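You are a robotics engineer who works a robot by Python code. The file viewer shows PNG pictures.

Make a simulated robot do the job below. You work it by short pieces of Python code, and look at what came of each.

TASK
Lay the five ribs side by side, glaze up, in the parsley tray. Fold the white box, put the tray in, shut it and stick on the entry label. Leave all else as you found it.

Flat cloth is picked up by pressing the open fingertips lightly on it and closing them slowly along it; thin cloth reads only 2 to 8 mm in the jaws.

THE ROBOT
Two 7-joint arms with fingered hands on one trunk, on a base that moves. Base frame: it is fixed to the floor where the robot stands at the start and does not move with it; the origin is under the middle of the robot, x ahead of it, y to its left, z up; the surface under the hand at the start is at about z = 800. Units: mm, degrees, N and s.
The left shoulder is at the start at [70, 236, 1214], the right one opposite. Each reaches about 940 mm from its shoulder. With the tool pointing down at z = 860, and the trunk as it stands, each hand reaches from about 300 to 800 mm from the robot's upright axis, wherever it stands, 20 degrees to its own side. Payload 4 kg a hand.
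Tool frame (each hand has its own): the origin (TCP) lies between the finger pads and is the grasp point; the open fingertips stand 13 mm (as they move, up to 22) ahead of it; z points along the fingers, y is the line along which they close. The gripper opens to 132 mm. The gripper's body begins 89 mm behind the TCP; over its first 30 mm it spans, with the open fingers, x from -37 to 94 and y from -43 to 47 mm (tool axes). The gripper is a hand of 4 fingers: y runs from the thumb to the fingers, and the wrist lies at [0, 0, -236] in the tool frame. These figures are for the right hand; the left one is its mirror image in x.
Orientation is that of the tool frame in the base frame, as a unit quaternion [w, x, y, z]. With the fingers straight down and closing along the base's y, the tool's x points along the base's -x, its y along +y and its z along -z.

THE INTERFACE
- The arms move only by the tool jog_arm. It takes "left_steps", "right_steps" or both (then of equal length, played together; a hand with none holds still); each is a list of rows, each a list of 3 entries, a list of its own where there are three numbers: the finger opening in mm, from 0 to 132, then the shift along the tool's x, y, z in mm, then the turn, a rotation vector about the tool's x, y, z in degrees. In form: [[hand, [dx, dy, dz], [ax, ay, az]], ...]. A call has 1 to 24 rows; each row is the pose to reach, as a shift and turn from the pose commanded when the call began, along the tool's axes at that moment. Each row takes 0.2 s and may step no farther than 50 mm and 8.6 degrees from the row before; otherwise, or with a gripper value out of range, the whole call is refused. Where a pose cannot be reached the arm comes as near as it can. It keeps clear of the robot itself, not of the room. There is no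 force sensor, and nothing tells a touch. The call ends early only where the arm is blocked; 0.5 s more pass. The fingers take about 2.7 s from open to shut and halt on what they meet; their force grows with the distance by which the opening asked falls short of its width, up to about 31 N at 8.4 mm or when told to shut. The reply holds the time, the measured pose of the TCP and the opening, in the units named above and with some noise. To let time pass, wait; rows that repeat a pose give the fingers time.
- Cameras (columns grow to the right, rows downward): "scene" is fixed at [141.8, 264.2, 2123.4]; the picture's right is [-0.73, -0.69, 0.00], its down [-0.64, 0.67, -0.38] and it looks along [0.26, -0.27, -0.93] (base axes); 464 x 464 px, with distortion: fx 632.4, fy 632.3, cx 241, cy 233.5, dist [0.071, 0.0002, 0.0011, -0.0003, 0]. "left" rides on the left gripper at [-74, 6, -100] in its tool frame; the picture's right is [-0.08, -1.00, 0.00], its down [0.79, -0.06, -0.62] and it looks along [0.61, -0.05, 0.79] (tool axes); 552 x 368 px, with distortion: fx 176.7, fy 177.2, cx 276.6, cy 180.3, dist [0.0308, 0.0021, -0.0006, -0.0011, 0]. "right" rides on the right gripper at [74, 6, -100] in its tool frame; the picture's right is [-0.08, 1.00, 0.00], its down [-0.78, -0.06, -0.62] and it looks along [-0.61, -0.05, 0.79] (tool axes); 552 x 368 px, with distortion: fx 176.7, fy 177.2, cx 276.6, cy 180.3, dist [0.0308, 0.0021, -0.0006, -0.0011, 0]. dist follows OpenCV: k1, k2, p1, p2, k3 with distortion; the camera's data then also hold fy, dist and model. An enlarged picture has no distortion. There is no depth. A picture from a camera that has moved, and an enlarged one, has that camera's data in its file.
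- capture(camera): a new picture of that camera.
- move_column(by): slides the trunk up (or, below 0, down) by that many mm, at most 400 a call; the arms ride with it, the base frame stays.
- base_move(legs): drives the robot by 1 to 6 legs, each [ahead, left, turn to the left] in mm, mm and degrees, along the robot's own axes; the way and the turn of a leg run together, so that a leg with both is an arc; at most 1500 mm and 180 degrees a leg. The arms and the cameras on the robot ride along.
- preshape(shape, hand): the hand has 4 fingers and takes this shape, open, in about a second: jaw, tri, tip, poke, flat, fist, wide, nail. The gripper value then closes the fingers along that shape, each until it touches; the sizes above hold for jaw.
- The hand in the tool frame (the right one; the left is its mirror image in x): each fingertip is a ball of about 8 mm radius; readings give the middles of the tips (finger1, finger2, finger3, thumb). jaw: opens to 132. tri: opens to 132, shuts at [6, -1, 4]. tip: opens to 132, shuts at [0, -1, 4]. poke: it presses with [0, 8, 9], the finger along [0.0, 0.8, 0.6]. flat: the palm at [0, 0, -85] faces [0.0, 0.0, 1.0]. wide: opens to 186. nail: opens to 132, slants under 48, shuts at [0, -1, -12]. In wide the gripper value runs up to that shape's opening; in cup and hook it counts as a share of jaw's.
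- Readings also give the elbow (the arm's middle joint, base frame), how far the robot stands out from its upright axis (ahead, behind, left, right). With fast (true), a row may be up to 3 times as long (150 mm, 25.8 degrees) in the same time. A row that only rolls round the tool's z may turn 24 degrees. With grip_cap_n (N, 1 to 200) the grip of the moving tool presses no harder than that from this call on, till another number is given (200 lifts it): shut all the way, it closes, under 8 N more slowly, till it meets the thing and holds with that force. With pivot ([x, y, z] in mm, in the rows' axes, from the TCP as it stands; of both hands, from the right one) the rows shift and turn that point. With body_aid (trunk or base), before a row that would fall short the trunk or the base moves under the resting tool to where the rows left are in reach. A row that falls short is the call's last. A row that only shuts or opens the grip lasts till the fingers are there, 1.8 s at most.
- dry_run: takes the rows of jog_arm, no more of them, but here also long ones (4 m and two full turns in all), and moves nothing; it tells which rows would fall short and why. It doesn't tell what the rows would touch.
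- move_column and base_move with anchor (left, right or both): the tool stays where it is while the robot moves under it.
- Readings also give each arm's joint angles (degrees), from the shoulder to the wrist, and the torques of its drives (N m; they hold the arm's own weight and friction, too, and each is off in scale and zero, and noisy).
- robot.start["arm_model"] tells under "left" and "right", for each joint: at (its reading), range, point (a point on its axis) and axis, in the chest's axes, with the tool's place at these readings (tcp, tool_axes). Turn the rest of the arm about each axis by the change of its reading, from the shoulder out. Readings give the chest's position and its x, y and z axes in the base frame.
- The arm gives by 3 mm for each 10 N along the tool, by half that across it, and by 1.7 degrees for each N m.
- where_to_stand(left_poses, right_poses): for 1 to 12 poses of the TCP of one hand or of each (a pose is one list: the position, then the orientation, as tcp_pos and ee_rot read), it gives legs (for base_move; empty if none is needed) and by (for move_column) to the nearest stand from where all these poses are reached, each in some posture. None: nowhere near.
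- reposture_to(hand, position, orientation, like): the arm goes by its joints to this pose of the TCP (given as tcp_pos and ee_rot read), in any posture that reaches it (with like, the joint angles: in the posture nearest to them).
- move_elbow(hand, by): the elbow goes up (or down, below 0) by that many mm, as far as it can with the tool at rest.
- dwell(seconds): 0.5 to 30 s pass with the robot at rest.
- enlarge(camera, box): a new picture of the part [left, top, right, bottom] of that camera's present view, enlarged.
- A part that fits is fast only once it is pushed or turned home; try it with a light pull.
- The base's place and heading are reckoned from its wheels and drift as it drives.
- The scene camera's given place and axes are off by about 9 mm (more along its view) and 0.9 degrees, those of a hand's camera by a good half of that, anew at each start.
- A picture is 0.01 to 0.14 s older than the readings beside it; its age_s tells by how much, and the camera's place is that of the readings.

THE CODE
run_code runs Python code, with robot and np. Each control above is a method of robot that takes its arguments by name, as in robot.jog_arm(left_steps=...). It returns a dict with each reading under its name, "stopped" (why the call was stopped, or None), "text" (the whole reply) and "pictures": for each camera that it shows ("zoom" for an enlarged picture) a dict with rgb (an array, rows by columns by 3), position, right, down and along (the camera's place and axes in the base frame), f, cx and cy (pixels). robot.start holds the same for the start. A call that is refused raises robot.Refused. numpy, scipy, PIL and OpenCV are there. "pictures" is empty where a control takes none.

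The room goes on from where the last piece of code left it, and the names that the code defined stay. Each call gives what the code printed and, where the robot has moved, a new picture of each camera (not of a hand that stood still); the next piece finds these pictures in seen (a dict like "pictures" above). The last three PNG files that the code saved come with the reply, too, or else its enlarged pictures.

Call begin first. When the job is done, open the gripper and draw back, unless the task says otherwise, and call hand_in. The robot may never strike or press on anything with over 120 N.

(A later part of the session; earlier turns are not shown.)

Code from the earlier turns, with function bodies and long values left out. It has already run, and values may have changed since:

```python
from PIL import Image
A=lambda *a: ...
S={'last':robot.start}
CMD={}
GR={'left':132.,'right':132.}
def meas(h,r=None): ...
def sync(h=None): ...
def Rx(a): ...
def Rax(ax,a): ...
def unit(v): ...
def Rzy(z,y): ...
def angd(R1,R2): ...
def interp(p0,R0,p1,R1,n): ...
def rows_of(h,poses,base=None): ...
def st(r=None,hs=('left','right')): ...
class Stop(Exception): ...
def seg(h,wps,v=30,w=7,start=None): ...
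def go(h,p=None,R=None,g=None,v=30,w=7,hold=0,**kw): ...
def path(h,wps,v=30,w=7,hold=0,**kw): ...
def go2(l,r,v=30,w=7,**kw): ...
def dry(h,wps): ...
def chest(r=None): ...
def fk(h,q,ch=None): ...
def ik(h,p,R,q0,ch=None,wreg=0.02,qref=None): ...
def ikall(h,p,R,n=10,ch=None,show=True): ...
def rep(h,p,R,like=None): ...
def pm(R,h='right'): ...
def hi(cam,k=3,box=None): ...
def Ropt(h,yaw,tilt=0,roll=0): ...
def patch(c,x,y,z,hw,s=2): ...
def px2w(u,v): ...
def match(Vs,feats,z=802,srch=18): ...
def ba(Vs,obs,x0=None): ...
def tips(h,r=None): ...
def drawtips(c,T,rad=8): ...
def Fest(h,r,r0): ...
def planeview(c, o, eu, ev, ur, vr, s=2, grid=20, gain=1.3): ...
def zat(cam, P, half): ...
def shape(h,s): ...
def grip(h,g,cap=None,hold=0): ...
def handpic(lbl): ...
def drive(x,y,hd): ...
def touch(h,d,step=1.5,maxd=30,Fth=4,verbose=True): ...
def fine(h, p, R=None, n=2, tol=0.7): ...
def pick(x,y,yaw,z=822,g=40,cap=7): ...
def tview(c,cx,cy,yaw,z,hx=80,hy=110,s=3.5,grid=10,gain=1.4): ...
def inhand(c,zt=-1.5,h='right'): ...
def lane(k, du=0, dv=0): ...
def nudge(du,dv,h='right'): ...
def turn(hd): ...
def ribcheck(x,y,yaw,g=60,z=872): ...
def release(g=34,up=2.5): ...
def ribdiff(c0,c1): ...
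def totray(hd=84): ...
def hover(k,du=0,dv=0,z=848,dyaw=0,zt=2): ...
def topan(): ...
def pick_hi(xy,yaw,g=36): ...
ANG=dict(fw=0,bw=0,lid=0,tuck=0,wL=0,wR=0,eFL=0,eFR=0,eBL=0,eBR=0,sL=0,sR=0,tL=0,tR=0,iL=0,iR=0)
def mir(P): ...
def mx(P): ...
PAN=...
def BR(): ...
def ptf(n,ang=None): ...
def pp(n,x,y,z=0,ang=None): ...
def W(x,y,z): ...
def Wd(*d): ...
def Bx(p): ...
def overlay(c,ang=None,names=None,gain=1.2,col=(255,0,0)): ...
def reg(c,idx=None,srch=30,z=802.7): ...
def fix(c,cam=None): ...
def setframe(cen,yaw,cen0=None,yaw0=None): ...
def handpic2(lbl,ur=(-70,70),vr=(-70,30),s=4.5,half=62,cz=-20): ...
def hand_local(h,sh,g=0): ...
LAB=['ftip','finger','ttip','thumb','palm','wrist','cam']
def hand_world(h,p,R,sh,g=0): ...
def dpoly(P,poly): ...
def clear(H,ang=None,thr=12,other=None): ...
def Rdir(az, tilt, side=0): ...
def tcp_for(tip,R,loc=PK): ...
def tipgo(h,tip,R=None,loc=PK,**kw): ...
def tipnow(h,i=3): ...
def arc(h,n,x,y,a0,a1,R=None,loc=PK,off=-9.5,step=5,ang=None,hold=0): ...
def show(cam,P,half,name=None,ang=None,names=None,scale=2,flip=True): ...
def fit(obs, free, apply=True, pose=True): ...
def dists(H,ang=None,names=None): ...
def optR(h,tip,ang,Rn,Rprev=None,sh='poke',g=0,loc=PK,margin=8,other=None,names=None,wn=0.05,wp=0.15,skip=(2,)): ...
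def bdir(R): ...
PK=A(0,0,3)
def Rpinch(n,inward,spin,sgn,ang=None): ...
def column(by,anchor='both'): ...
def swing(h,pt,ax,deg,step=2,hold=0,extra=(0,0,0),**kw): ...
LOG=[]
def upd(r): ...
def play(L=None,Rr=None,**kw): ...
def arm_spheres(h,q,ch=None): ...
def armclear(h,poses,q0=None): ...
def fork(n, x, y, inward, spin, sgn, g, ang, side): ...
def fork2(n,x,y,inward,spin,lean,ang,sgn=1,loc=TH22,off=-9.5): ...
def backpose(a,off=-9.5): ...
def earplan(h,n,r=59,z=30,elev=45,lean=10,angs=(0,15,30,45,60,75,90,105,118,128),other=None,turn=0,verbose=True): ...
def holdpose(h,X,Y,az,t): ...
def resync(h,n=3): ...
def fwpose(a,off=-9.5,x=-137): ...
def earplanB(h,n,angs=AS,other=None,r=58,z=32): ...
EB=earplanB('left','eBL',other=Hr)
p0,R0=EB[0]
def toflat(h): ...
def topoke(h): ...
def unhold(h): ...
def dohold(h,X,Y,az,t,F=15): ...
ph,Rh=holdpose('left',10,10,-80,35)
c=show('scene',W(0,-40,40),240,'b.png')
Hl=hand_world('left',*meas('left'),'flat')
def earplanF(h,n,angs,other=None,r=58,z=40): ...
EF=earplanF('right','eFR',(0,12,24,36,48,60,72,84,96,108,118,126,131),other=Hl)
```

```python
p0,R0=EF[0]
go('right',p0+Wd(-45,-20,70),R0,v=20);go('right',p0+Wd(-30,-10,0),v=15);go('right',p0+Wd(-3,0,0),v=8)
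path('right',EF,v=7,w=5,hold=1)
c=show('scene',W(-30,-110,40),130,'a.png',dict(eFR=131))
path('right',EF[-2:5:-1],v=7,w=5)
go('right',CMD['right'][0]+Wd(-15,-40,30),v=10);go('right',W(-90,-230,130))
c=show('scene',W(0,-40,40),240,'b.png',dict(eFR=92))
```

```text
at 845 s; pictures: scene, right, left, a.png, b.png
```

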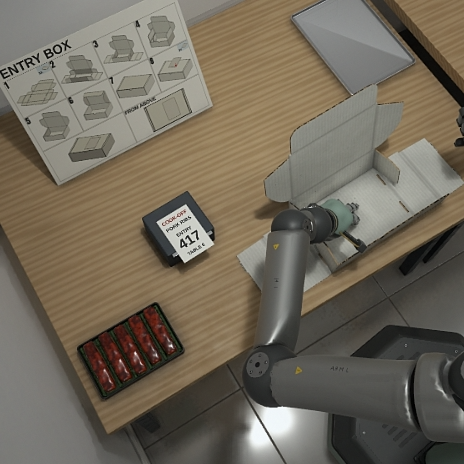

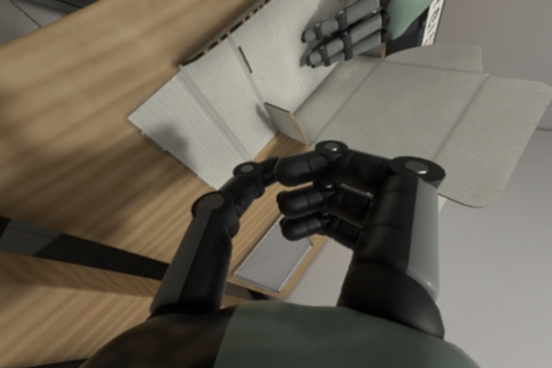

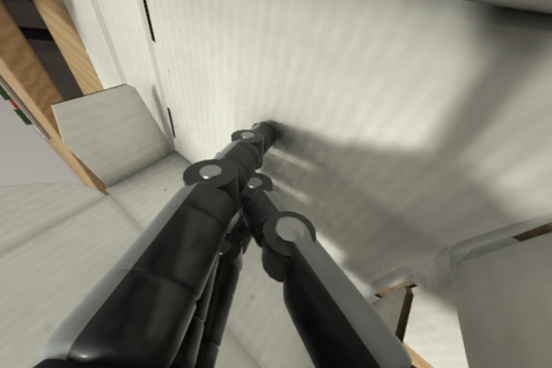

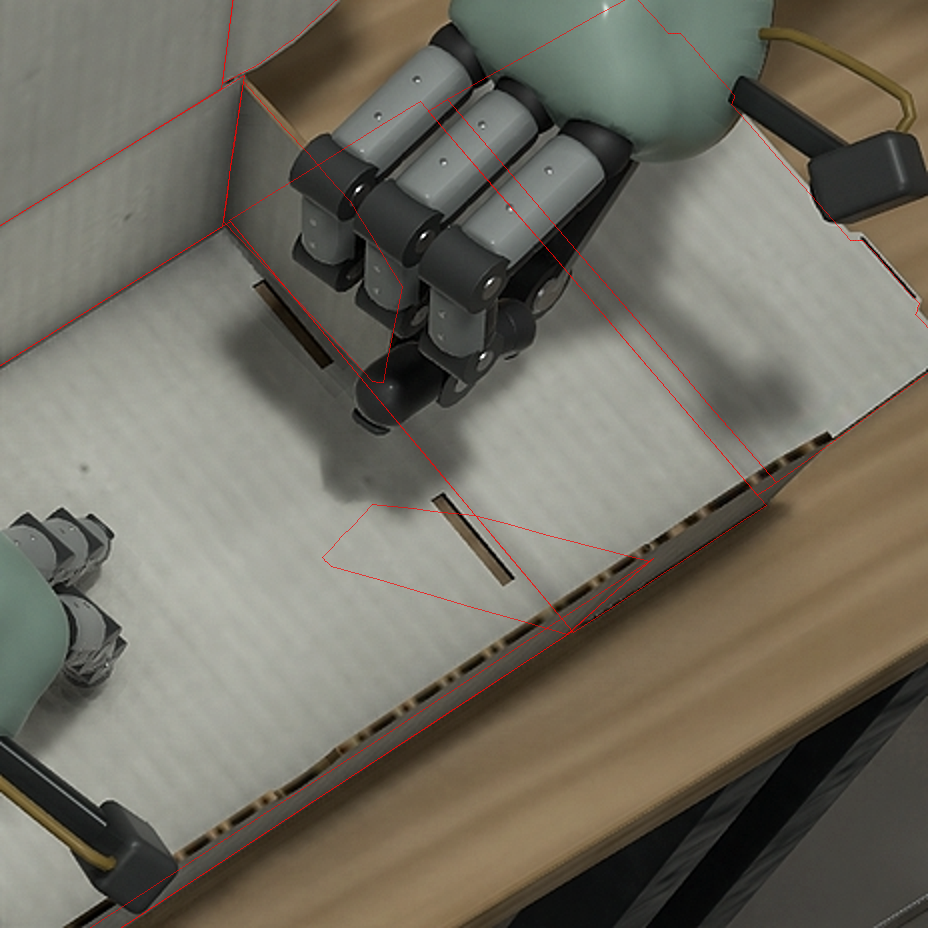

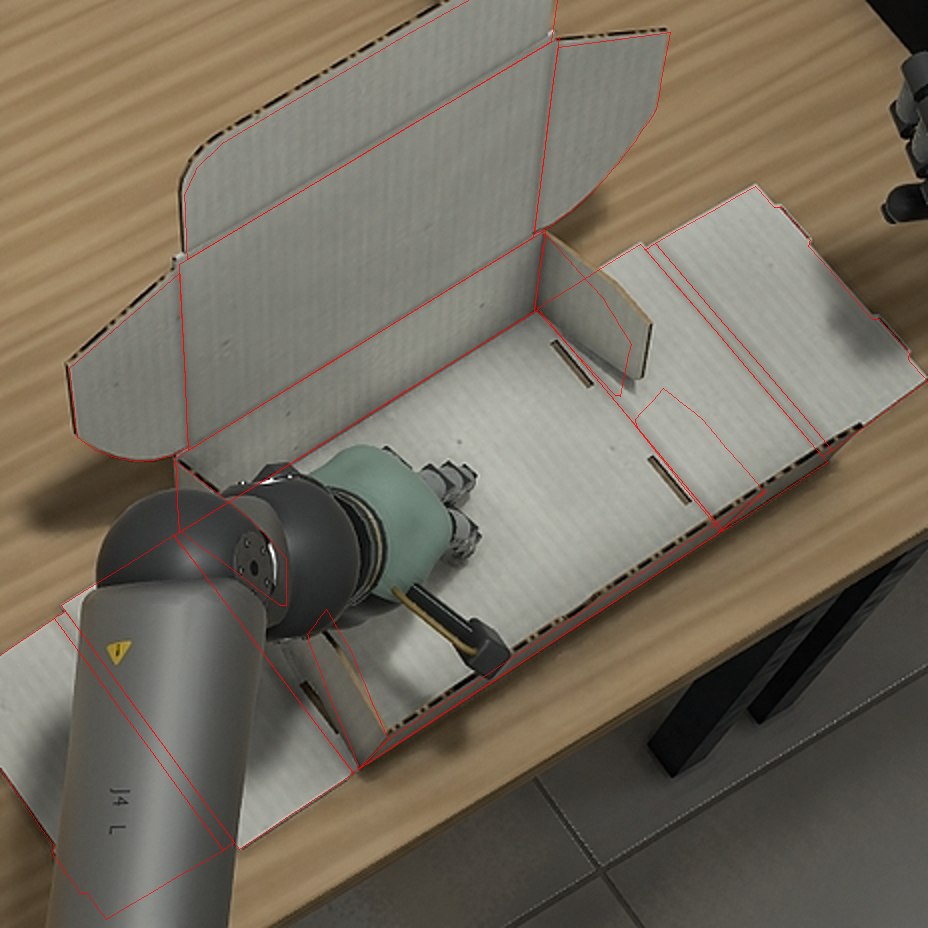

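```python
st();print(S['last']['text'][:300])
for r in LOG[-14:]: print(r['time'],Bx(r['right_tcp_pos']),A(r['right_joint angles']).round(0),r['stopped'],[k for k in r if k not in robot.start])
```

```text
l: p=[ 351.7 -317.9  814.8] err=[ 1.28 -2.42  8.89] aerr=0.8 z=[-0.03 -0.58 -0.81] y=[-0.04 -0.81  0.58] open=0.3 q=[ 44.  36. -69.  93. -54. -12.  42.] elb=[ 211.  105. 1109.]
r: p=[ 261.8 -559.1  963.4] err=[ 61.71 -15.62  32.8 ] aerr=13.8 z=[ 0.37  0.58 -0.73] y=[0.46 0.57 0.68] open=0.3 q=[  85.   85. -110.  126.  -32.    7.   64.] elb=[ -92. -855. 1301.]
t 844.8 base [-132.9, -263.9, -8.1] chest z 1314.3 stopped None
time: 844.8
left_tcp_pos: [351.7, -317.9, 814.8]
left_ee_rot: [0.307, 0.952, -0.023, -0.006]
left_opening: 0.3
left_shape: flat
left_fingertips: [[-23.3, 10.6, 14.3], [0.3, 33.7, 16.5], [23.2, 8.8, 13.8], [0.5, 22.0, 0.8]]
left_joint angles: [44.3, 35.7, -68.7, 93.3, -53.8, -11.6, 41.5]
left_joint t
825.0 [ -85.54 -217.76  148.4 ] [  72.   92. -112.  144.  -16.  -23.   69.] None ["left joints allow a turn about the tool's z of"]
825.7 [ -85.75 -217.7   148.6 ] [  72.   92. -112.  144.  -16.  -23.   69.] None ["left joints allow a turn about the tool's z of"]
826.1 [ -85.75 -217.7   148.6 ] [  72.   92. -112.  144.  -16.  -23.   69.] None ["left joints allow a turn about the tool's z of"]
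826.8 [ -86.02 -217.45  148.5 ] [  72.   92. -112.  144.  -16.  -23.   69.] None ["left joints allow a turn about the tool's z of"]
827.5 [ -86.3  -217.11  149.9 ] [  72.   92. -112.  144.  -16.  -23.   69.] None ["left joints allow a turn about the tool's z of"]
827.9 [ -86.57 -217.27  150.1 ] [  72.   92. -112.  144.  -16.  -23.   69.] None ["left joints allow a turn about the tool's z of"]
829.3 [ -87.49 -216.35  147.  ] [  71.   92. -113.  144.  -14.  -24.   68.] None ['right hand out of reach, approached as far as the arm can', "right joints allow a turn about the tool's z of"]
830.9 [ -81.72 -209.12   73.8 ] [  66.   81. -122.  134.    2.  -24.   60.] None ["right joints allow a turn about the tool's z of"]
832.2 [ -55.91 -192.94   70.6 ] [  67.   76. -120.  131.   -0.  -26.   64.] None ["right joints allow a turn about the tool's z of"]
837.5 [ -5.17 -98.09  63.5 ] [  80.   46. -119.   93.  -27.   34.   56.] None ["right joints allow a turn about the tool's z of"]
839.0 [ -5.84 -96.91  64.2 ] [  80.   46. -119.   92.  -27.   34.   56.] None ["right joints allow a turn about the tool's z of"]
841.7 [   2.78 -152.35   67.8 ] [  75.   65. -115.  115.  -17.   -2.   65.] None ["right joints allow a turn about the tool's z of"]
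843.5 [  -0.66 -191.74  102.8 ] [  79.   73. -114.  118.  -22.    3.   64.] None ["right joints allow a turn about the tool's z of"]
844.8 [ -26.37 -231.87  162.8 ] [  85.   85. -110.  126.  -32.    7.   64.] None ["right joints allow a turn about the tool's z of"]
at 845 s; pictures: none, as the robot has not moved
```

```python
def play(L=None,Rr=None,**kw):
    n=len(L or Rr)
    for i in range(0,n,24):
        args=dict(kw)
        if L: args['left_steps']=rows_of('left',L[i:i+24])
        if Rr: args['right_steps']=rows_of('right',Rr[i:i+24])
        r=upd(robot.jog_arm(**args))
        for h,T in (('left',L),('right',Rr)):
            if T:
                p,R,g=T[i:i+24][-1]; CMD[h]=(A(p),R); GR[h]=g
        if r['stopped']:
            print('STOPPED',r['stopped']); st(); sync()
            raise Stop(r['stopped'])
        short=[k for k in r if 'reach' in k or 'short' in k]
        if short:
            print('SHORT',[(k,r[k]) for k in short]); st()
            for h,T in (('left',L),('right',Rr)):
                if T: sync(h)
            raise Stop('short')
        for h,T in (('left',L),('right',Rr)):
            if T and (np.linalg.norm(meas(h)[0]-CMD[h][0])>18 or angd(meas(h)[1],CMD[h][1])>6):
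                print('OFF');st();raise Stop('off')
    return r
resync('right');ANG['eBR']=78
p0,R0=EF[0]
print(dry('right',[(p0+Wd(-22,-25,70),R0),(p0+Wd(-22,-12,0),R0)])[:100])
go('right',p0+Wd(-22,-25,70),R0,v=20);go('right',p0+Wd(-22,-12,0),v=15);go('right',p0+Wd(-3,0,0),v=8);st(hs=['right'])
path('right',EF[:6],v=7,w=5,hold=1)
c=show('scene',W(-30,-110,40),130,'a.png',dict(eFR=60))
print(clear(hand_world('right',*EF[-1],'poke'),dict(eFR=131),thr=10))
```

```text
every row is in reach
right fingertips at the last pose, as now bent (base frame): [[153.0, -486.0, 
r: p=[ 200.4 -494.2  838.4] err=[ 0.96 -2.35 -1.2 ] aerr=0.2 z=[ 0.71  0.29 -0.64] y=[0.59 0.25 0.77] open=0.3 q=[  43.   68. -122.  129.   41.  -30.   43.] elb=[ -48. -830. 1194.]
t 850.6 base [-132.9, -263.9, -8.1] chest z 1316.4 stopped None
eFR/ftip:7 eFR/ttip:2
at 854 s; pictures: scene, right, left, a.png
```

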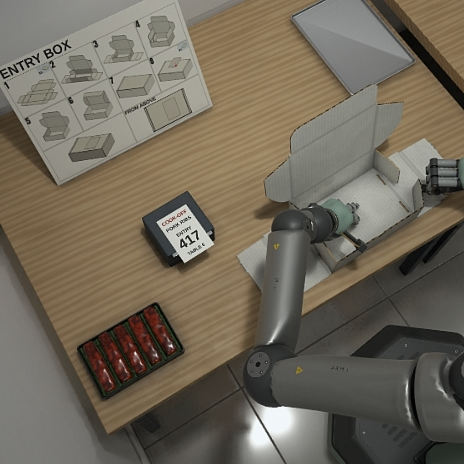

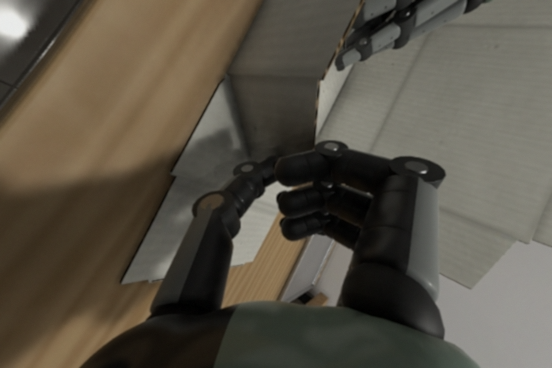

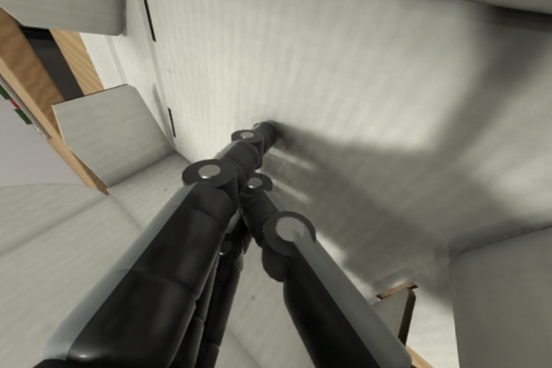

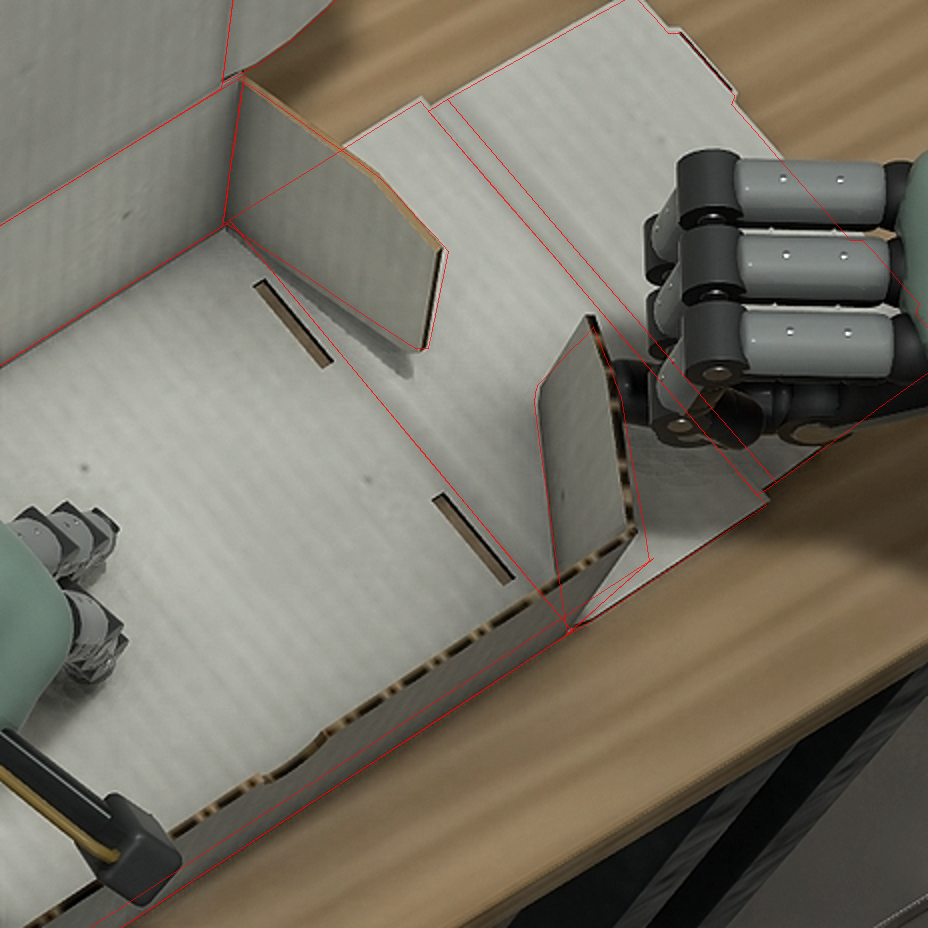

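```python
path('right',EF[6:],v=7,w=5,hold=1)
c=show('scene',W(-30,-110,40),130,'a.png',dict(eFR=131))
path('right',EF[-2:5:-1],v=7,w=5)
go('right',CMD['right'][0]+Wd(0,-25,5),v=10)
ANG.update(eFR=93,fw=88)
c=show('scene',W(0,-110,40),130,'b.png')
EB=[];Rprev=None
for a in (70,80,92,104,114,122,129):
    tip=pp('eBR',78.5+40,-(118.5+58),-11,dict(eBR=a));R=optR('right',tip,dict(eBR=a),Rdir(95,50),Rprev,other=Hl,margin=7,wn=0.08,wp=0.1);Rprev=R
    EB.append((tcp_for(tip,R),R));print(a,Bx(tip),bdir(R),clear(hand_world('right',*EB[-1],'poke'),dict(eBR=a),other=Hl,thr=5))
print('\n'.join(armclear('right',EB[::3])))
```

```text
70 [  35.98 -148.67   49.75] z=[-0.07  0.76 -0.64] y=[-0.06  0.64  0.77] eBR/ttip:2 hands ttip-ftip:135
80 [  31.59 -139.4    50.57] z=[-0.07  0.76 -0.64] y=[-0.06  0.64  0.77] eBR/ttip:2 hands ttip-ftip:126
92 [  28.5  -127.47   51.15] z=[-0.07  0.76 -0.64] y=[-0.06  0.64  0.77] eBR/ttip:2 hands ttip-ftip:115
104 [  27.92 -115.14   51.26] z=[-0.07  0.76 -0.64] y=[-0.06  0.64  0.77] eBR/ttip:2 hands ttip-ftip:103
114 [  29.38 -104.96   50.99] z=[-0.07  0.76 -0.64] y=[-0.06  0.64  0.77] eBR/ttip:2 hands ttip-ftip:93
122 [ 31.78 -97.09  50.54] z=[-0.05  0.77 -0.64] y=[-0.06  0.64  0.77] eBR/ttip:2 hands ttip-ftip:86
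129 [ 34.75 -90.55  49.98] z=[-0.    0.78 -0.63] y=[-0.07  0.63  0.77] eBR/ttip:2 hands ttip-ftip:81
q=[  79.   51. -123.   88.  -16.   34.   45.] e=0 m=24 skewer=64 table2=113 box/table=114
q=[  78.   49. -121.   91.  -16.   29.   47.] e=0 m=26 skewer=81 table2=134 box/table=86
q=[  76.   48. -120.   93.  -12.   24.   48.] e=0 m=27 skewer=91 table2=145 box/table=71
at 861 s; pictures: scene, right, left, a.png, b.png
```

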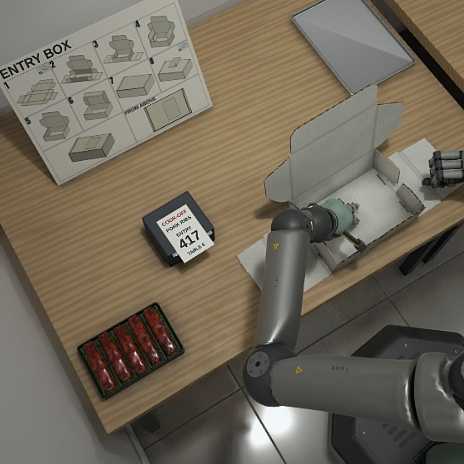

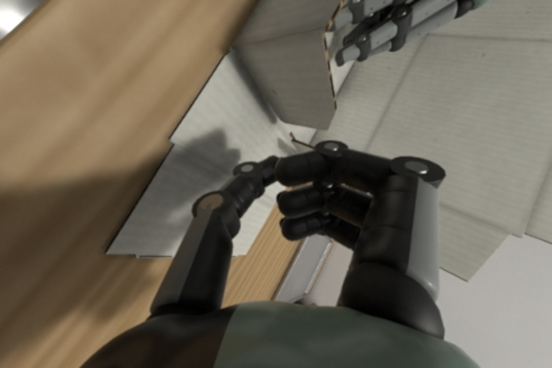

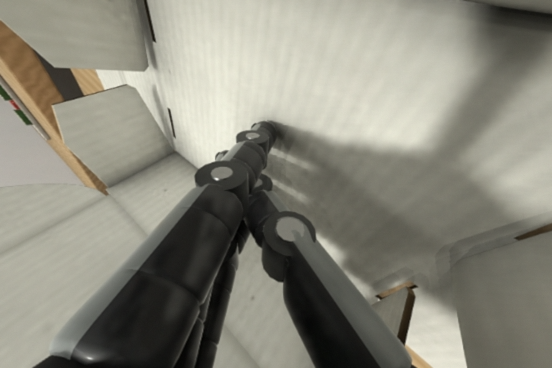

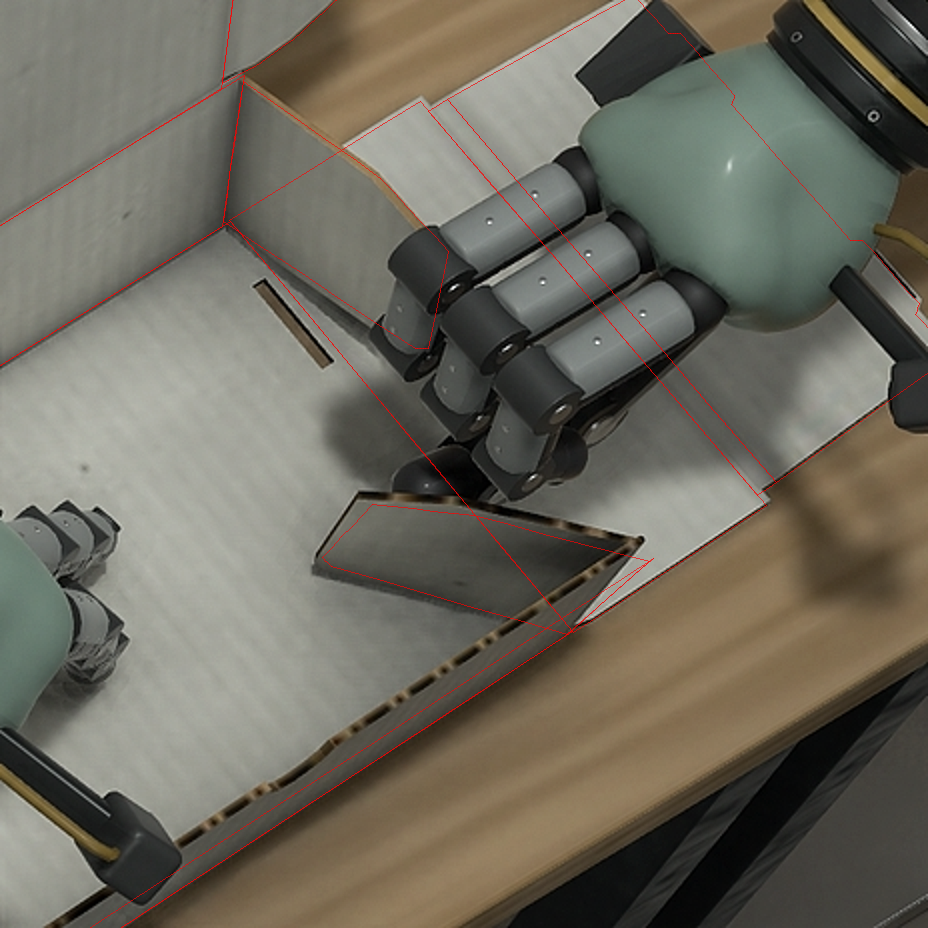

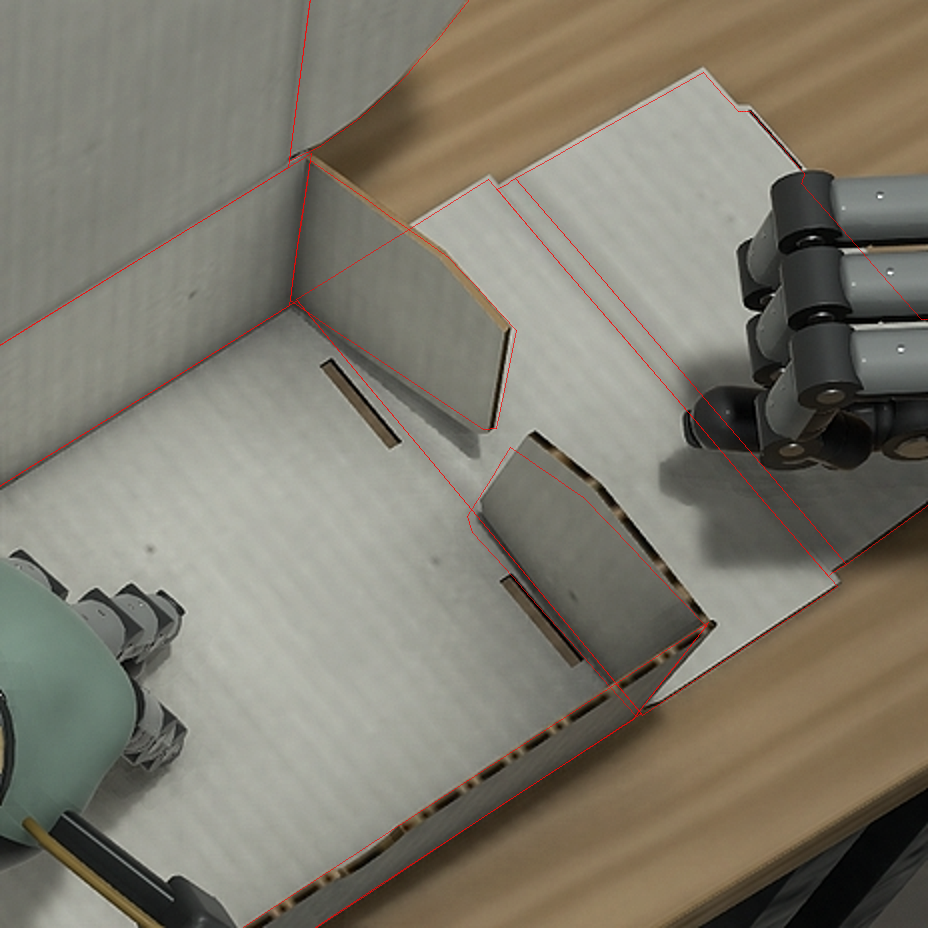

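```python
import inspect
print(PAN); print(LAB)
st()
c1=show('scene',W(40,0,20),330,'s.png')
r=robot.capture(camera='right'); Image.fromarray(r['pictures']['right']['rgb']).resize((1104,736)).save('r.png')
r=robot.capture(camera='left'); Image.fromarray(r['pictures']['left']['rgb']).resize((1104,736)).save('l.png')
```

```text
{'base': (None, None, None, [(-78.5, -121.5), (-78.5, 121.5), (78.5, 121.5), (78.5, -121.5)]), 'fw': ('base', (-78.5, 0), (-1, 0), [(-78.5, -118.5), (-149.5, -118.5), (-149.5, 118.5), (-78.5, 118.5)]), 'bw': ('base', (78.5, 0), (1, 0), [(78.5, -118.5), (150, -118.5), (150, 118.5), (78.5, 118.5)]), 'lid': ('bw', (150, 0), (1, 0), [(150, -110.5), (302, -110.5), (302, 110.5), (150, 110.5)]), 'tuck': ('lid', (302, 0), (1, 0), [(302, -106), (348, -106), (361, -99), (367.5, -85), (367.5, 85), (361, 99), (348, 106), (302, 106)]), 'wL': ('lid', (0, 110.5), (0, 1), [(152.5, 110.5), (154, 120), (160, 132), (169, 143), (182, 153.5), (198, 164), (217, 173.5), (273.5, 173.5), (295, 110.5)]), 'wR': ('lid', (0, -110.5), (0, -1), [(152.5, -110.5), (154, -120), (160, -132), (169, -143), (182, -153.5), (198, -164), (217, -173.5), (273.5, -173.5), (295, -110.5)]), 'eBL': ('bw', (0, 118.5), (0, 1), [(81, 118.5), (81, 188), (85, 192), (132, 192), (144, 167), (147, 118.5)]), 'eBR': ('bw', (0, -118.5), (0, -1), [(81, -118.5), (81, -188), (85, -192), (132, -192), (144, -167), (147, -118.5)]), 'eFL': ('fw', (0, 118.5), (0, 1), [(-81, 118.5), (-81, 188), (-85, 192), (-132, 192), (-144, 167), (-147, 118.5)]), 'eFR': ('fw', (0, -118.5), (0, -1), [(-81, -118.5), (-81, -188), (-85, -192), (-132, -192), (-144, -167), (-147, -118.5)]), 'sL': ('base', (0, 121.5), (0, 1), [(-79, 121.5), (-79, 193.5), (79, 193.5), (79, 121.5)]), 'sR': ('base', (0, -121.5), (0, -1), [(-79, -121.5),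 (-79, -193.5), (79, -193.5), (79, -121.5)]), 'tL': ('sL', (0, 193.5), (0, 1), [(-75, 193.5), (-75, 200.5), (75, 200.5), (75, 193.5)]), 'tR': ('sR', (0, -193.5), (0, -1), [(-75, -193.5), (-75, -200.5), (75, -200.5), (75, -193.5)]), 'iL': ('tL', (0, 200.5), (0, 1), [(-75, 200.5), (-72, 270), (-56, 270), (-54, 273), (-29, 273), (-27, 270), (27, 270), (29, 273), (54, 273), (56, 270), (72, 270), (75, 200.5)]), 'iR': ('tR', (0, -200.5), (0, -1), [(-75, -200.5), (-72, -270), (-56, -270), (-54, -273), (-29, -273), (-27, -270), (27, -270), (29, -273), (54, -273), (56, -270), (72, -270), (75, -200.5)])}
['ftip', 'finger', 'ttip', 'thumb', 'palm', 'wrist', 'cam']
l: p=[ 351.5 -316.7  815.1] err=[ 1.08 -1.22  9.19] aerr=0.9 z=[-0.03 -0.59 -0.81] y=[-0.04 -0.81  0.59] open=0.1 q=[ 44.  36. -69.  93. -54. -11.  42.] elb=[ 214.  106. 1111.]
r: p=[ 264.8 -502.7  851.5] err=[-0.48  0.49 -0.62] aerr=0.4 z=[ 0.56  0.53 -0.64] y=[0.47 0.44 0.77] open=0.3 q=[  60.   72. -116.  120.    6.  -10.   55.] elb=[ -36. -842. 1237.]
t 860.8 base [-132.9, -263.9, -8.1] chest z 1315.5 stopped None
at 861 s; pictures: s.png, r.png, l.png
```

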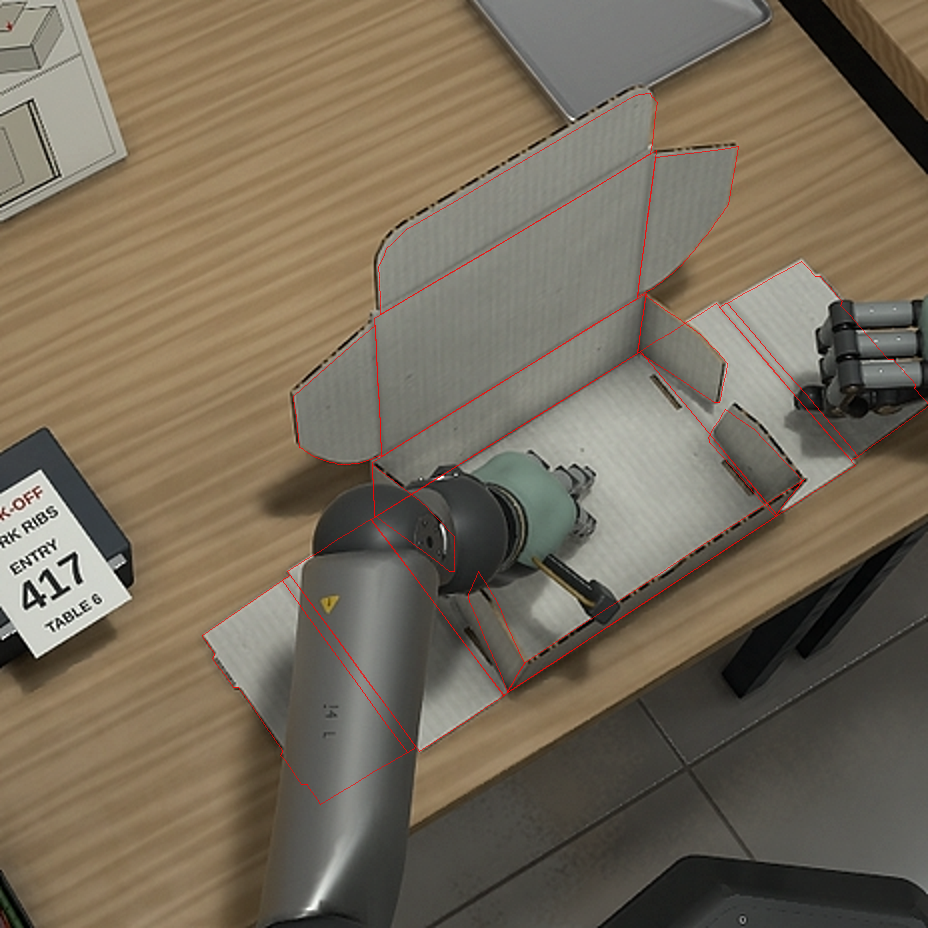

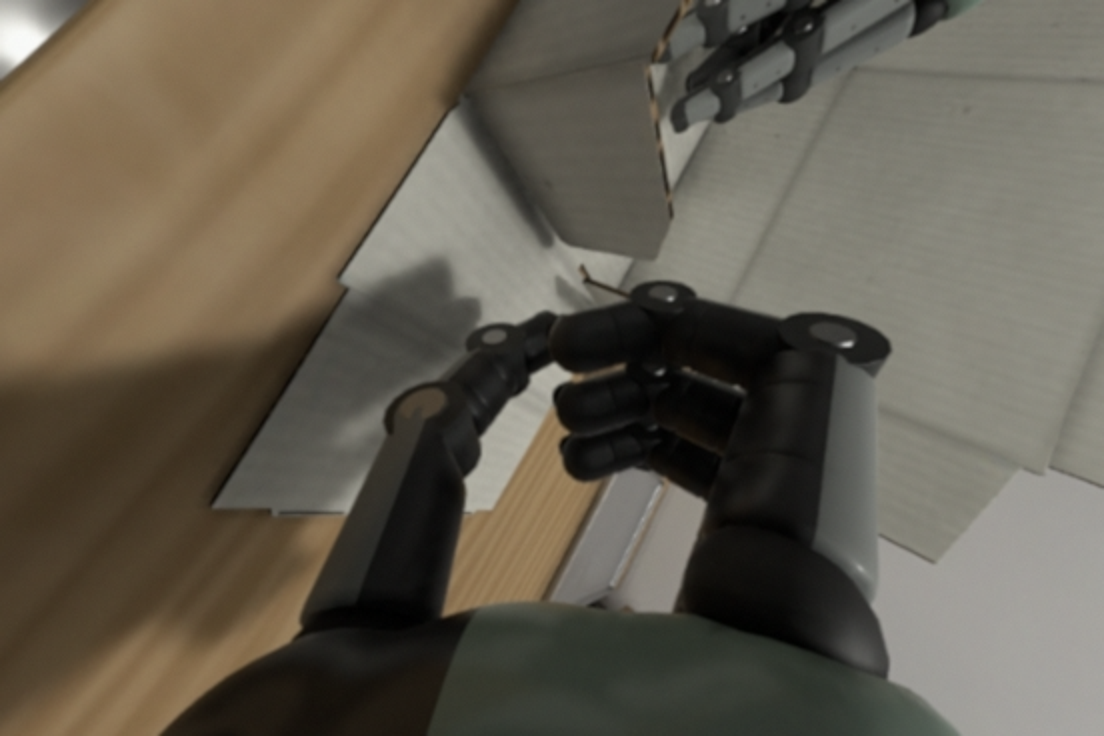

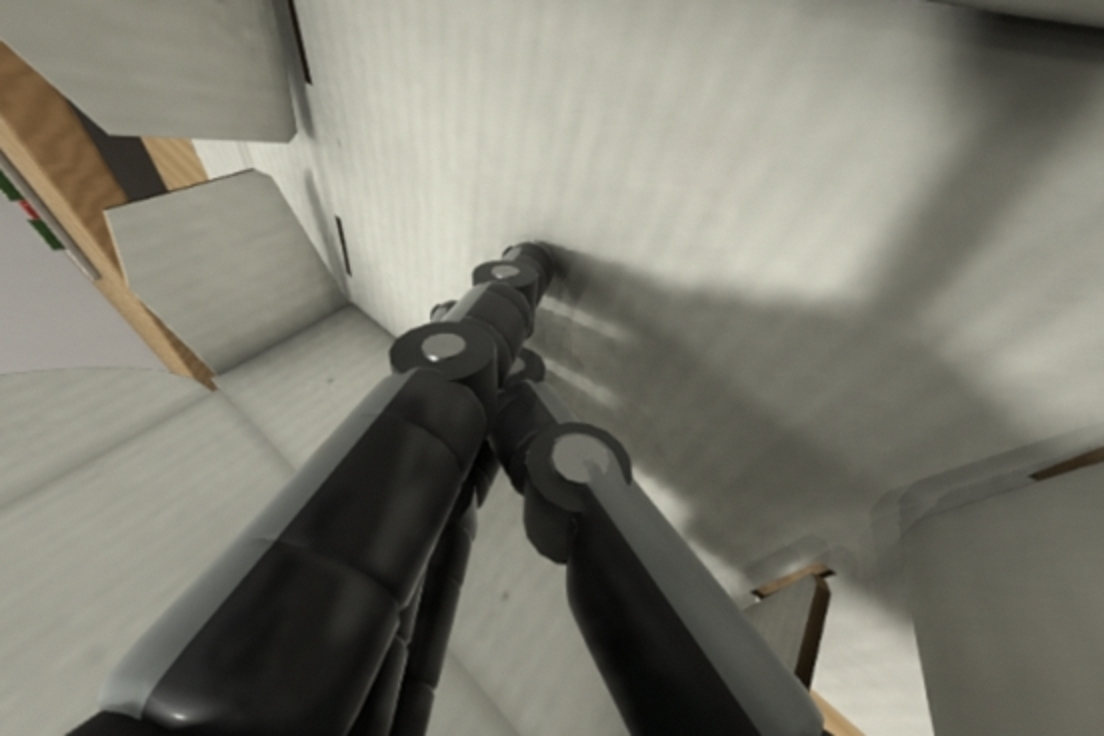

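```python
for k in ['JT','JOINTS','HJ']:
    if k in globals(): print(k,globals()[k])
HL=hand_world('left',*meas('left'),'flat')
print(len(EB))
for p,R in EB:
    tip=p+R@A(PK); print(Bx(tip).round(0),bdir(R),clear(hand_world('right',p,R,'poke'),other=HL,thr=4))
print(bdir(CMD['right'][1]))
```

```text
JT {'g': [0, 16, 30, 70, 132], 'fP': [(34, -40.6), (46, -42), (49.6, -44), (58.4, -48), (59.6, -49.4)], 'fD': [(24, -9), (33, -10), (39.6, -11), (55.5, -14), (71.4, -17)], 'fT': [(8, 5), (16, 5), (23, 5), (43, 5), (74, 5)], 'tP': [(-37, -39), (-47, -42), (-50, -43), (-58.6, -47), (-55.7, -46)], 'tD': [(-16, -15), (-28, -14), (-31.6, -14), (-47, -16), (-69, -15)], 'tT': [(-9, 3), (-17, 3), (-24, 4), (-44, 4), (-75, 4)]}
7
[  36. -152.   47.] z=[-0.07  0.76 -0.64] y=[-0.06  0.64  0.77] hands ttip-ftip:136
[  32. -143.   48.] z=[-0.07  0.76 -0.64] y=[-0.06  0.64  0.77] eBR/ttip:-0 hands ttip-ftip:126
[  29. -131.   49.] z=[-0.07  0.76 -0.64] y=[-0.06  0.64  0.77] eBR/ttip:-6 hands ttip-ftip:115
[  28. -118.   49.] z=[-0.07  0.76 -0.64] y=[-0.06  0.64  0.77] eBR/ftip:-0 eBR/ttip:-9 eBR/thumb:-4 hands ttip-ftip:103
[  30. -108.   49.] z=[-0.07  0.76 -0.64] y=[-0.06  0.64  0.77] eBR/ftip:-5 eBR/ttip:-6 eBR/thumb:-8 hands ttip-ftip:94
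[  32. -100.   48.] z=[-0.05  0.77 -0.64] y=[-0.06  0.64  0.77] eBR/ftip:-0 eBR/ttip:1 eBR/thumb:-9 hands ttip-ftip:87
[ 35. -94.  48.] z=[-0.    0.78 -0.63] y=[-0.07  0.63  0.77] eBR/thumb:-8 hands ttip-ftip:81
z=[ 0.43  0.63 -0.64] y=[0.36 0.53 0.77]
at 861 s; pictures: none, as the robot has not moved
```

```python
EB2=earplanB('right','eBR',angs=[66,80,92,104,114,124,130,136],other=HL)
p0,R0=EB2[0]
path('right',[(tcp_for(W(0,-180,52),R0),R0),(p0,R0)],v=25)
path('right',EB2[1:],v=10,hold=1)
cA=show('scene',W(30,-110,30),120,'s1.png',ang={'eBR':136})
path('right',EB2[::-1][1:]+[(tcp_for(W(0,-180,52),R0),R0)],v=20)
cB=show('scene',W(30,-110,30),120,'s2.png',ang={'eBR':93,'eFR':87})
```

```text
66 [  36.1  -150.77   41.59] z=[ 0.34  0.69 -0.63] y=[-0.94  0.23 -0.25] eBR/ttip:0 hands ttip-ftip:136
80 [  29.86 -137.93   42.76] z=[ 0.34  0.69 -0.64] y=[-0.94  0.23 -0.25] eBR/ttip:0 hands ttip-ftip:123
92 [  27.08 -125.97   43.28] z=[ 0.33  0.69 -0.64] y=[-0.94  0.23 -0.24] eBR/ttip:0 hands ttip-ftip:111
104 [  26.81 -113.69   43.33] z=[ 0.23  0.73 -0.65] y=[-0.97  0.16 -0.16] eBR/ttip:0 hands ttip-ftip:99
114 [  28.51 -103.59   43.01] z=[ 0.09  0.89 -0.45] y=[-0.99  0.03 -0.14] eBR/ttip:0 eBR/thumb:4 hands ttip-ftip:90
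124 [ 31.9  -93.94  42.37] z=[ 0.    0.9  -0.44] y=[-0.98 -0.08 -0.16] eBR/ttip:-1 eBR/thumb:-1 eFR/ftip:4 eFR/finger:4 hands ttip-ftip:81
130 [ 34.71 -88.5   41.85] z=[-0.    0.9  -0.44] y=[-0.98 -0.08 -0.16] eBR/ttip:-3 eBR/thumb:-3 eFR/ftip:5 eFR/finger:2 iR/cam:5 hands ttip-ftip:76
136 [ 38.07 -83.38  41.22] z=[ 0.01  0.9  -0.44] y=[-0.99 -0.07 -0.16] eBR/ttip:-5 eBR/thumb:-5 eFR/finger:-1 iR/cam:4 hands ttip-ftip:72
at 871 s; pictures: scene, right, s1.png, s2.png
```

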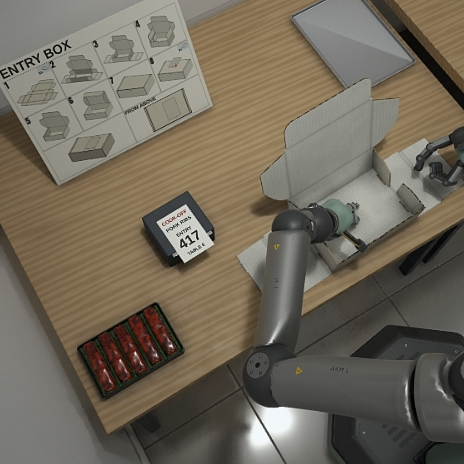

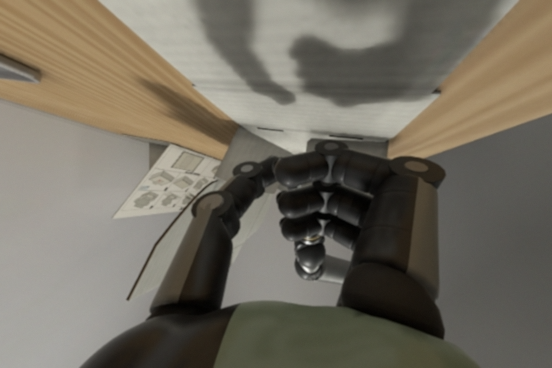

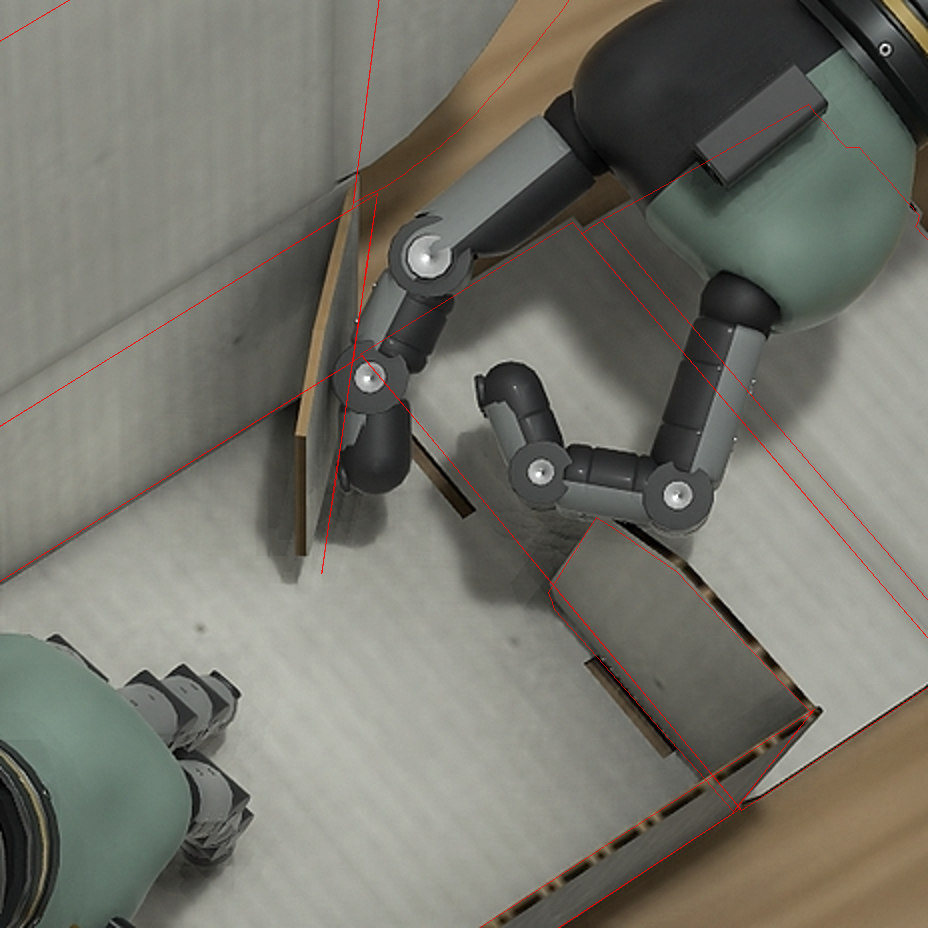

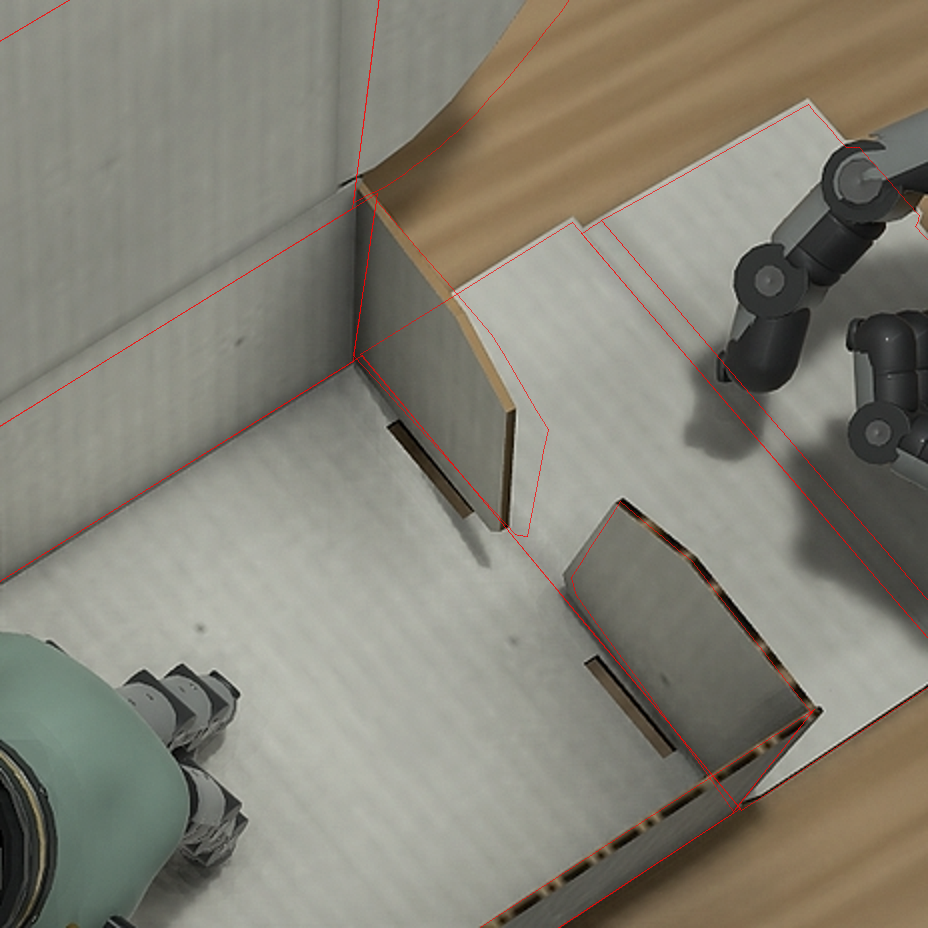

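```python
fit([(cB,'eBR',(132,-192),(512,411)),(cB,'eBR',(84,-192),(503,528)),(cB,'eFR',(-132,-192),(621,501)),(cB,'eFR',(-144,-167),(691,556)),(cB,'eFR',(-147,-118.5),(817,711)),(cB,'bw',(150,-118.5),(358,178)),(cB,'iR',(75,-200.5),(586,231)),(cB,'iR',(72,-270),(808,100)),(cB,'base',(-78.5,-121.5),(744,803))],['eBR','eFR','bw','fw'],pose=False)
overlay(cB).save('s2.png')
```

```text
box [ 337.81 -338.47] -12.52 {'eBR': np.float64(98.6), 'eFR': np.float64(86.5), 'bw': np.float64(73.5), 'fw': np.float64(88.4)} res [0.3 1.  0.1 0.9 1.7 0.4 5.  1.2 1.8]
at 871 s; pictures: s2.png
```

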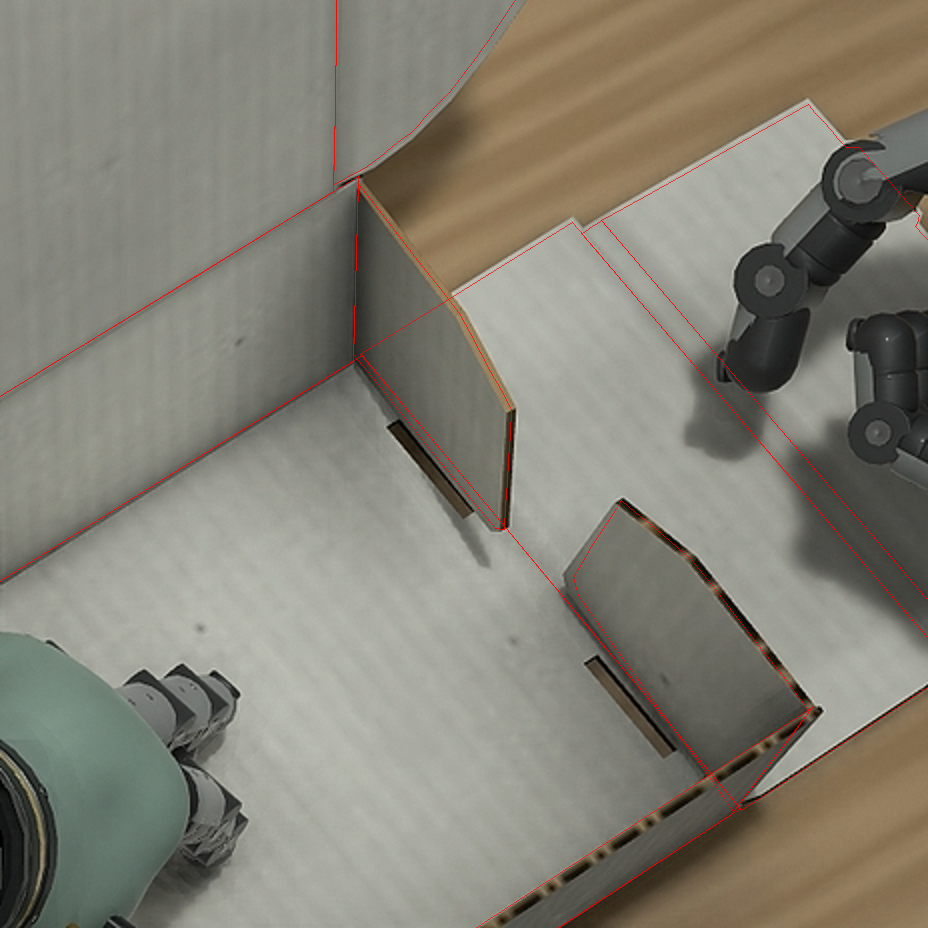

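```python
EF=earplanF('right','eFR',[74,86,98,110,120,130,139],other=HL)
print(armclear('right',EF))
# press on ear top edge to raise the back wall
PB=[]
for a,dz in [(73.5,14),(73.5,0),(78,0),(82,0),(86,0),(90,0)]:
    e=pp('eBR',147,-(118.5+38),0,{'bw':a})
    R=Rdir(80,42)
    tip=e+A(0,0,8.5+dz)+Wd(0,5,0)
    PB.append((tcp_for(tip,R),R));print(a,Bx(tip),clear(hand_world('right',*PB[-1],'poke'),{'bw':a},thr=8,other=HL))
print(armclear('right',PB))
```

```text
74 [ -26.92 -145.06   42.56] z=[ 0.35  0.68 -0.64] y=[0.29 0.57 0.77] eFR/ttip:2 hands ttip-ftip:126
86 [ -22.55 -133.52   42.69] z=[ 0.31  0.7  -0.64] y=[0.28 0.57 0.77] eFR/ttip:2 hands ttip-ftip:114
98 [ -20.68 -121.32   42.74] z=[ 0.22  0.76 -0.61] y=[0.26 0.56 0.79] eFR/ttip:2 hands ttip-ftip:103
110 [ -21.38 -109.     42.72] z=[ 0.13  0.8  -0.59] y=[0.25 0.55 0.8 ] eFR/ttip:2 hands ttip-ftip:91
120 [-23.91 -99.03  42.65] z=[ 0.03  0.81 -0.58] y=[0.23 0.56 0.8 ] eFR/ttip:2 hands ttip-ftip:82
130 [-28.14 -89.64  42.53] z=[-0.08  0.82 -0.57] y=[0.2  0.57 0.8 ] eFR/ttip:2 hands ttip-ftip:73
139 [-33.29 -81.94  42.38] z=[-0.17  0.81 -0.56] y=[0.19 0.58 0.79] eFR/ttip:2 hands ttip-ftip:68
['q=[  59.   68. -111.  116.   -1.   -5.   54.] e=0 m=28 skewer=156 table2=117 box/table=139', 'q=[  60.   66. -110.  114.   -3.   -3.   55.] e=0 m=30 skewer=148 table2=120 box/table=138', 'q=[  61.   63. -110.  110.   -6.    5.   56.] e=0 m=34 skewer=133 table2=115 box/table=131', 'q=[  63.   61. -110.  106.   -9.   12.   57.] e=0 m=37 skewer=119 table2=115 box/table=127', 'q=[  64.   58. -110.  102.  -13.   18.   57.] e=0 m=37 skewer=109 table2=117 box/table=124', 'q=[  66.   54. -111.   98.  -16.   25.   56.] e=0 m=36 skewer=101 table2=120 box/table=114', 'q=[  68.   50. -112.   94.  -20.   31.   56.] e=0 m=35 skewer=97 table2=127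 box/table=95']
73.5 [  61.93 -107.84   99.95] hands ttip-finger:122
73.5 [  61.93 -107.84   85.95] eBR/ttip:0 hands ttip-ftip:116
78 [  55.99 -107.84   84.42] eBR/ttip:1 hands ttip-ftip:114
82 [  50.82 -107.84   82.66] eBR/ttip:1 hands ttip-ftip:113
86 [  45.79 -107.84   80.55] wR/ftip:8 wR/palm:6 eBR/ttip:1 hands ttip-ftip:111
90 [  40.92 -107.84   78.1 ] lid/ftip:6 lid/finger:4 wR/ftip:5 wR/finger:3 wR/palm:-1 eBR/ttip:1 hands ttip-ftip:110
['q=[  74.   55. -101.  102.  -32.    9.   58.] e=0 m=42 skewer=105 table2=211 box/table=101', 'q=[  73.   54. -102.  101.  -31.    9.   57.] e=0 m=43 skewer=102 table2=200 box/table=94', 'q=[  73.   55. -102.  102.  -31.    8.   57.] e=0 m=42 skewer=102 table2=198 box/table=97', 'q=[  72.   55. -102.  103.  -30.    7.   57.] e=0 m=41 skewer=103 table2=197 box/table=99', 'q=[  72.   55. -102.  103.  -30.    7.   57.] e=0 m=41 skewer=104 table2=195 box/table=102', 'q=[  71.   56. -103.  104.  -30.    6.   57.] e=0 m=40 skewer=105 table2=193 box/table=104']
at 871 s; pictures: none, as the robot has not moved
```

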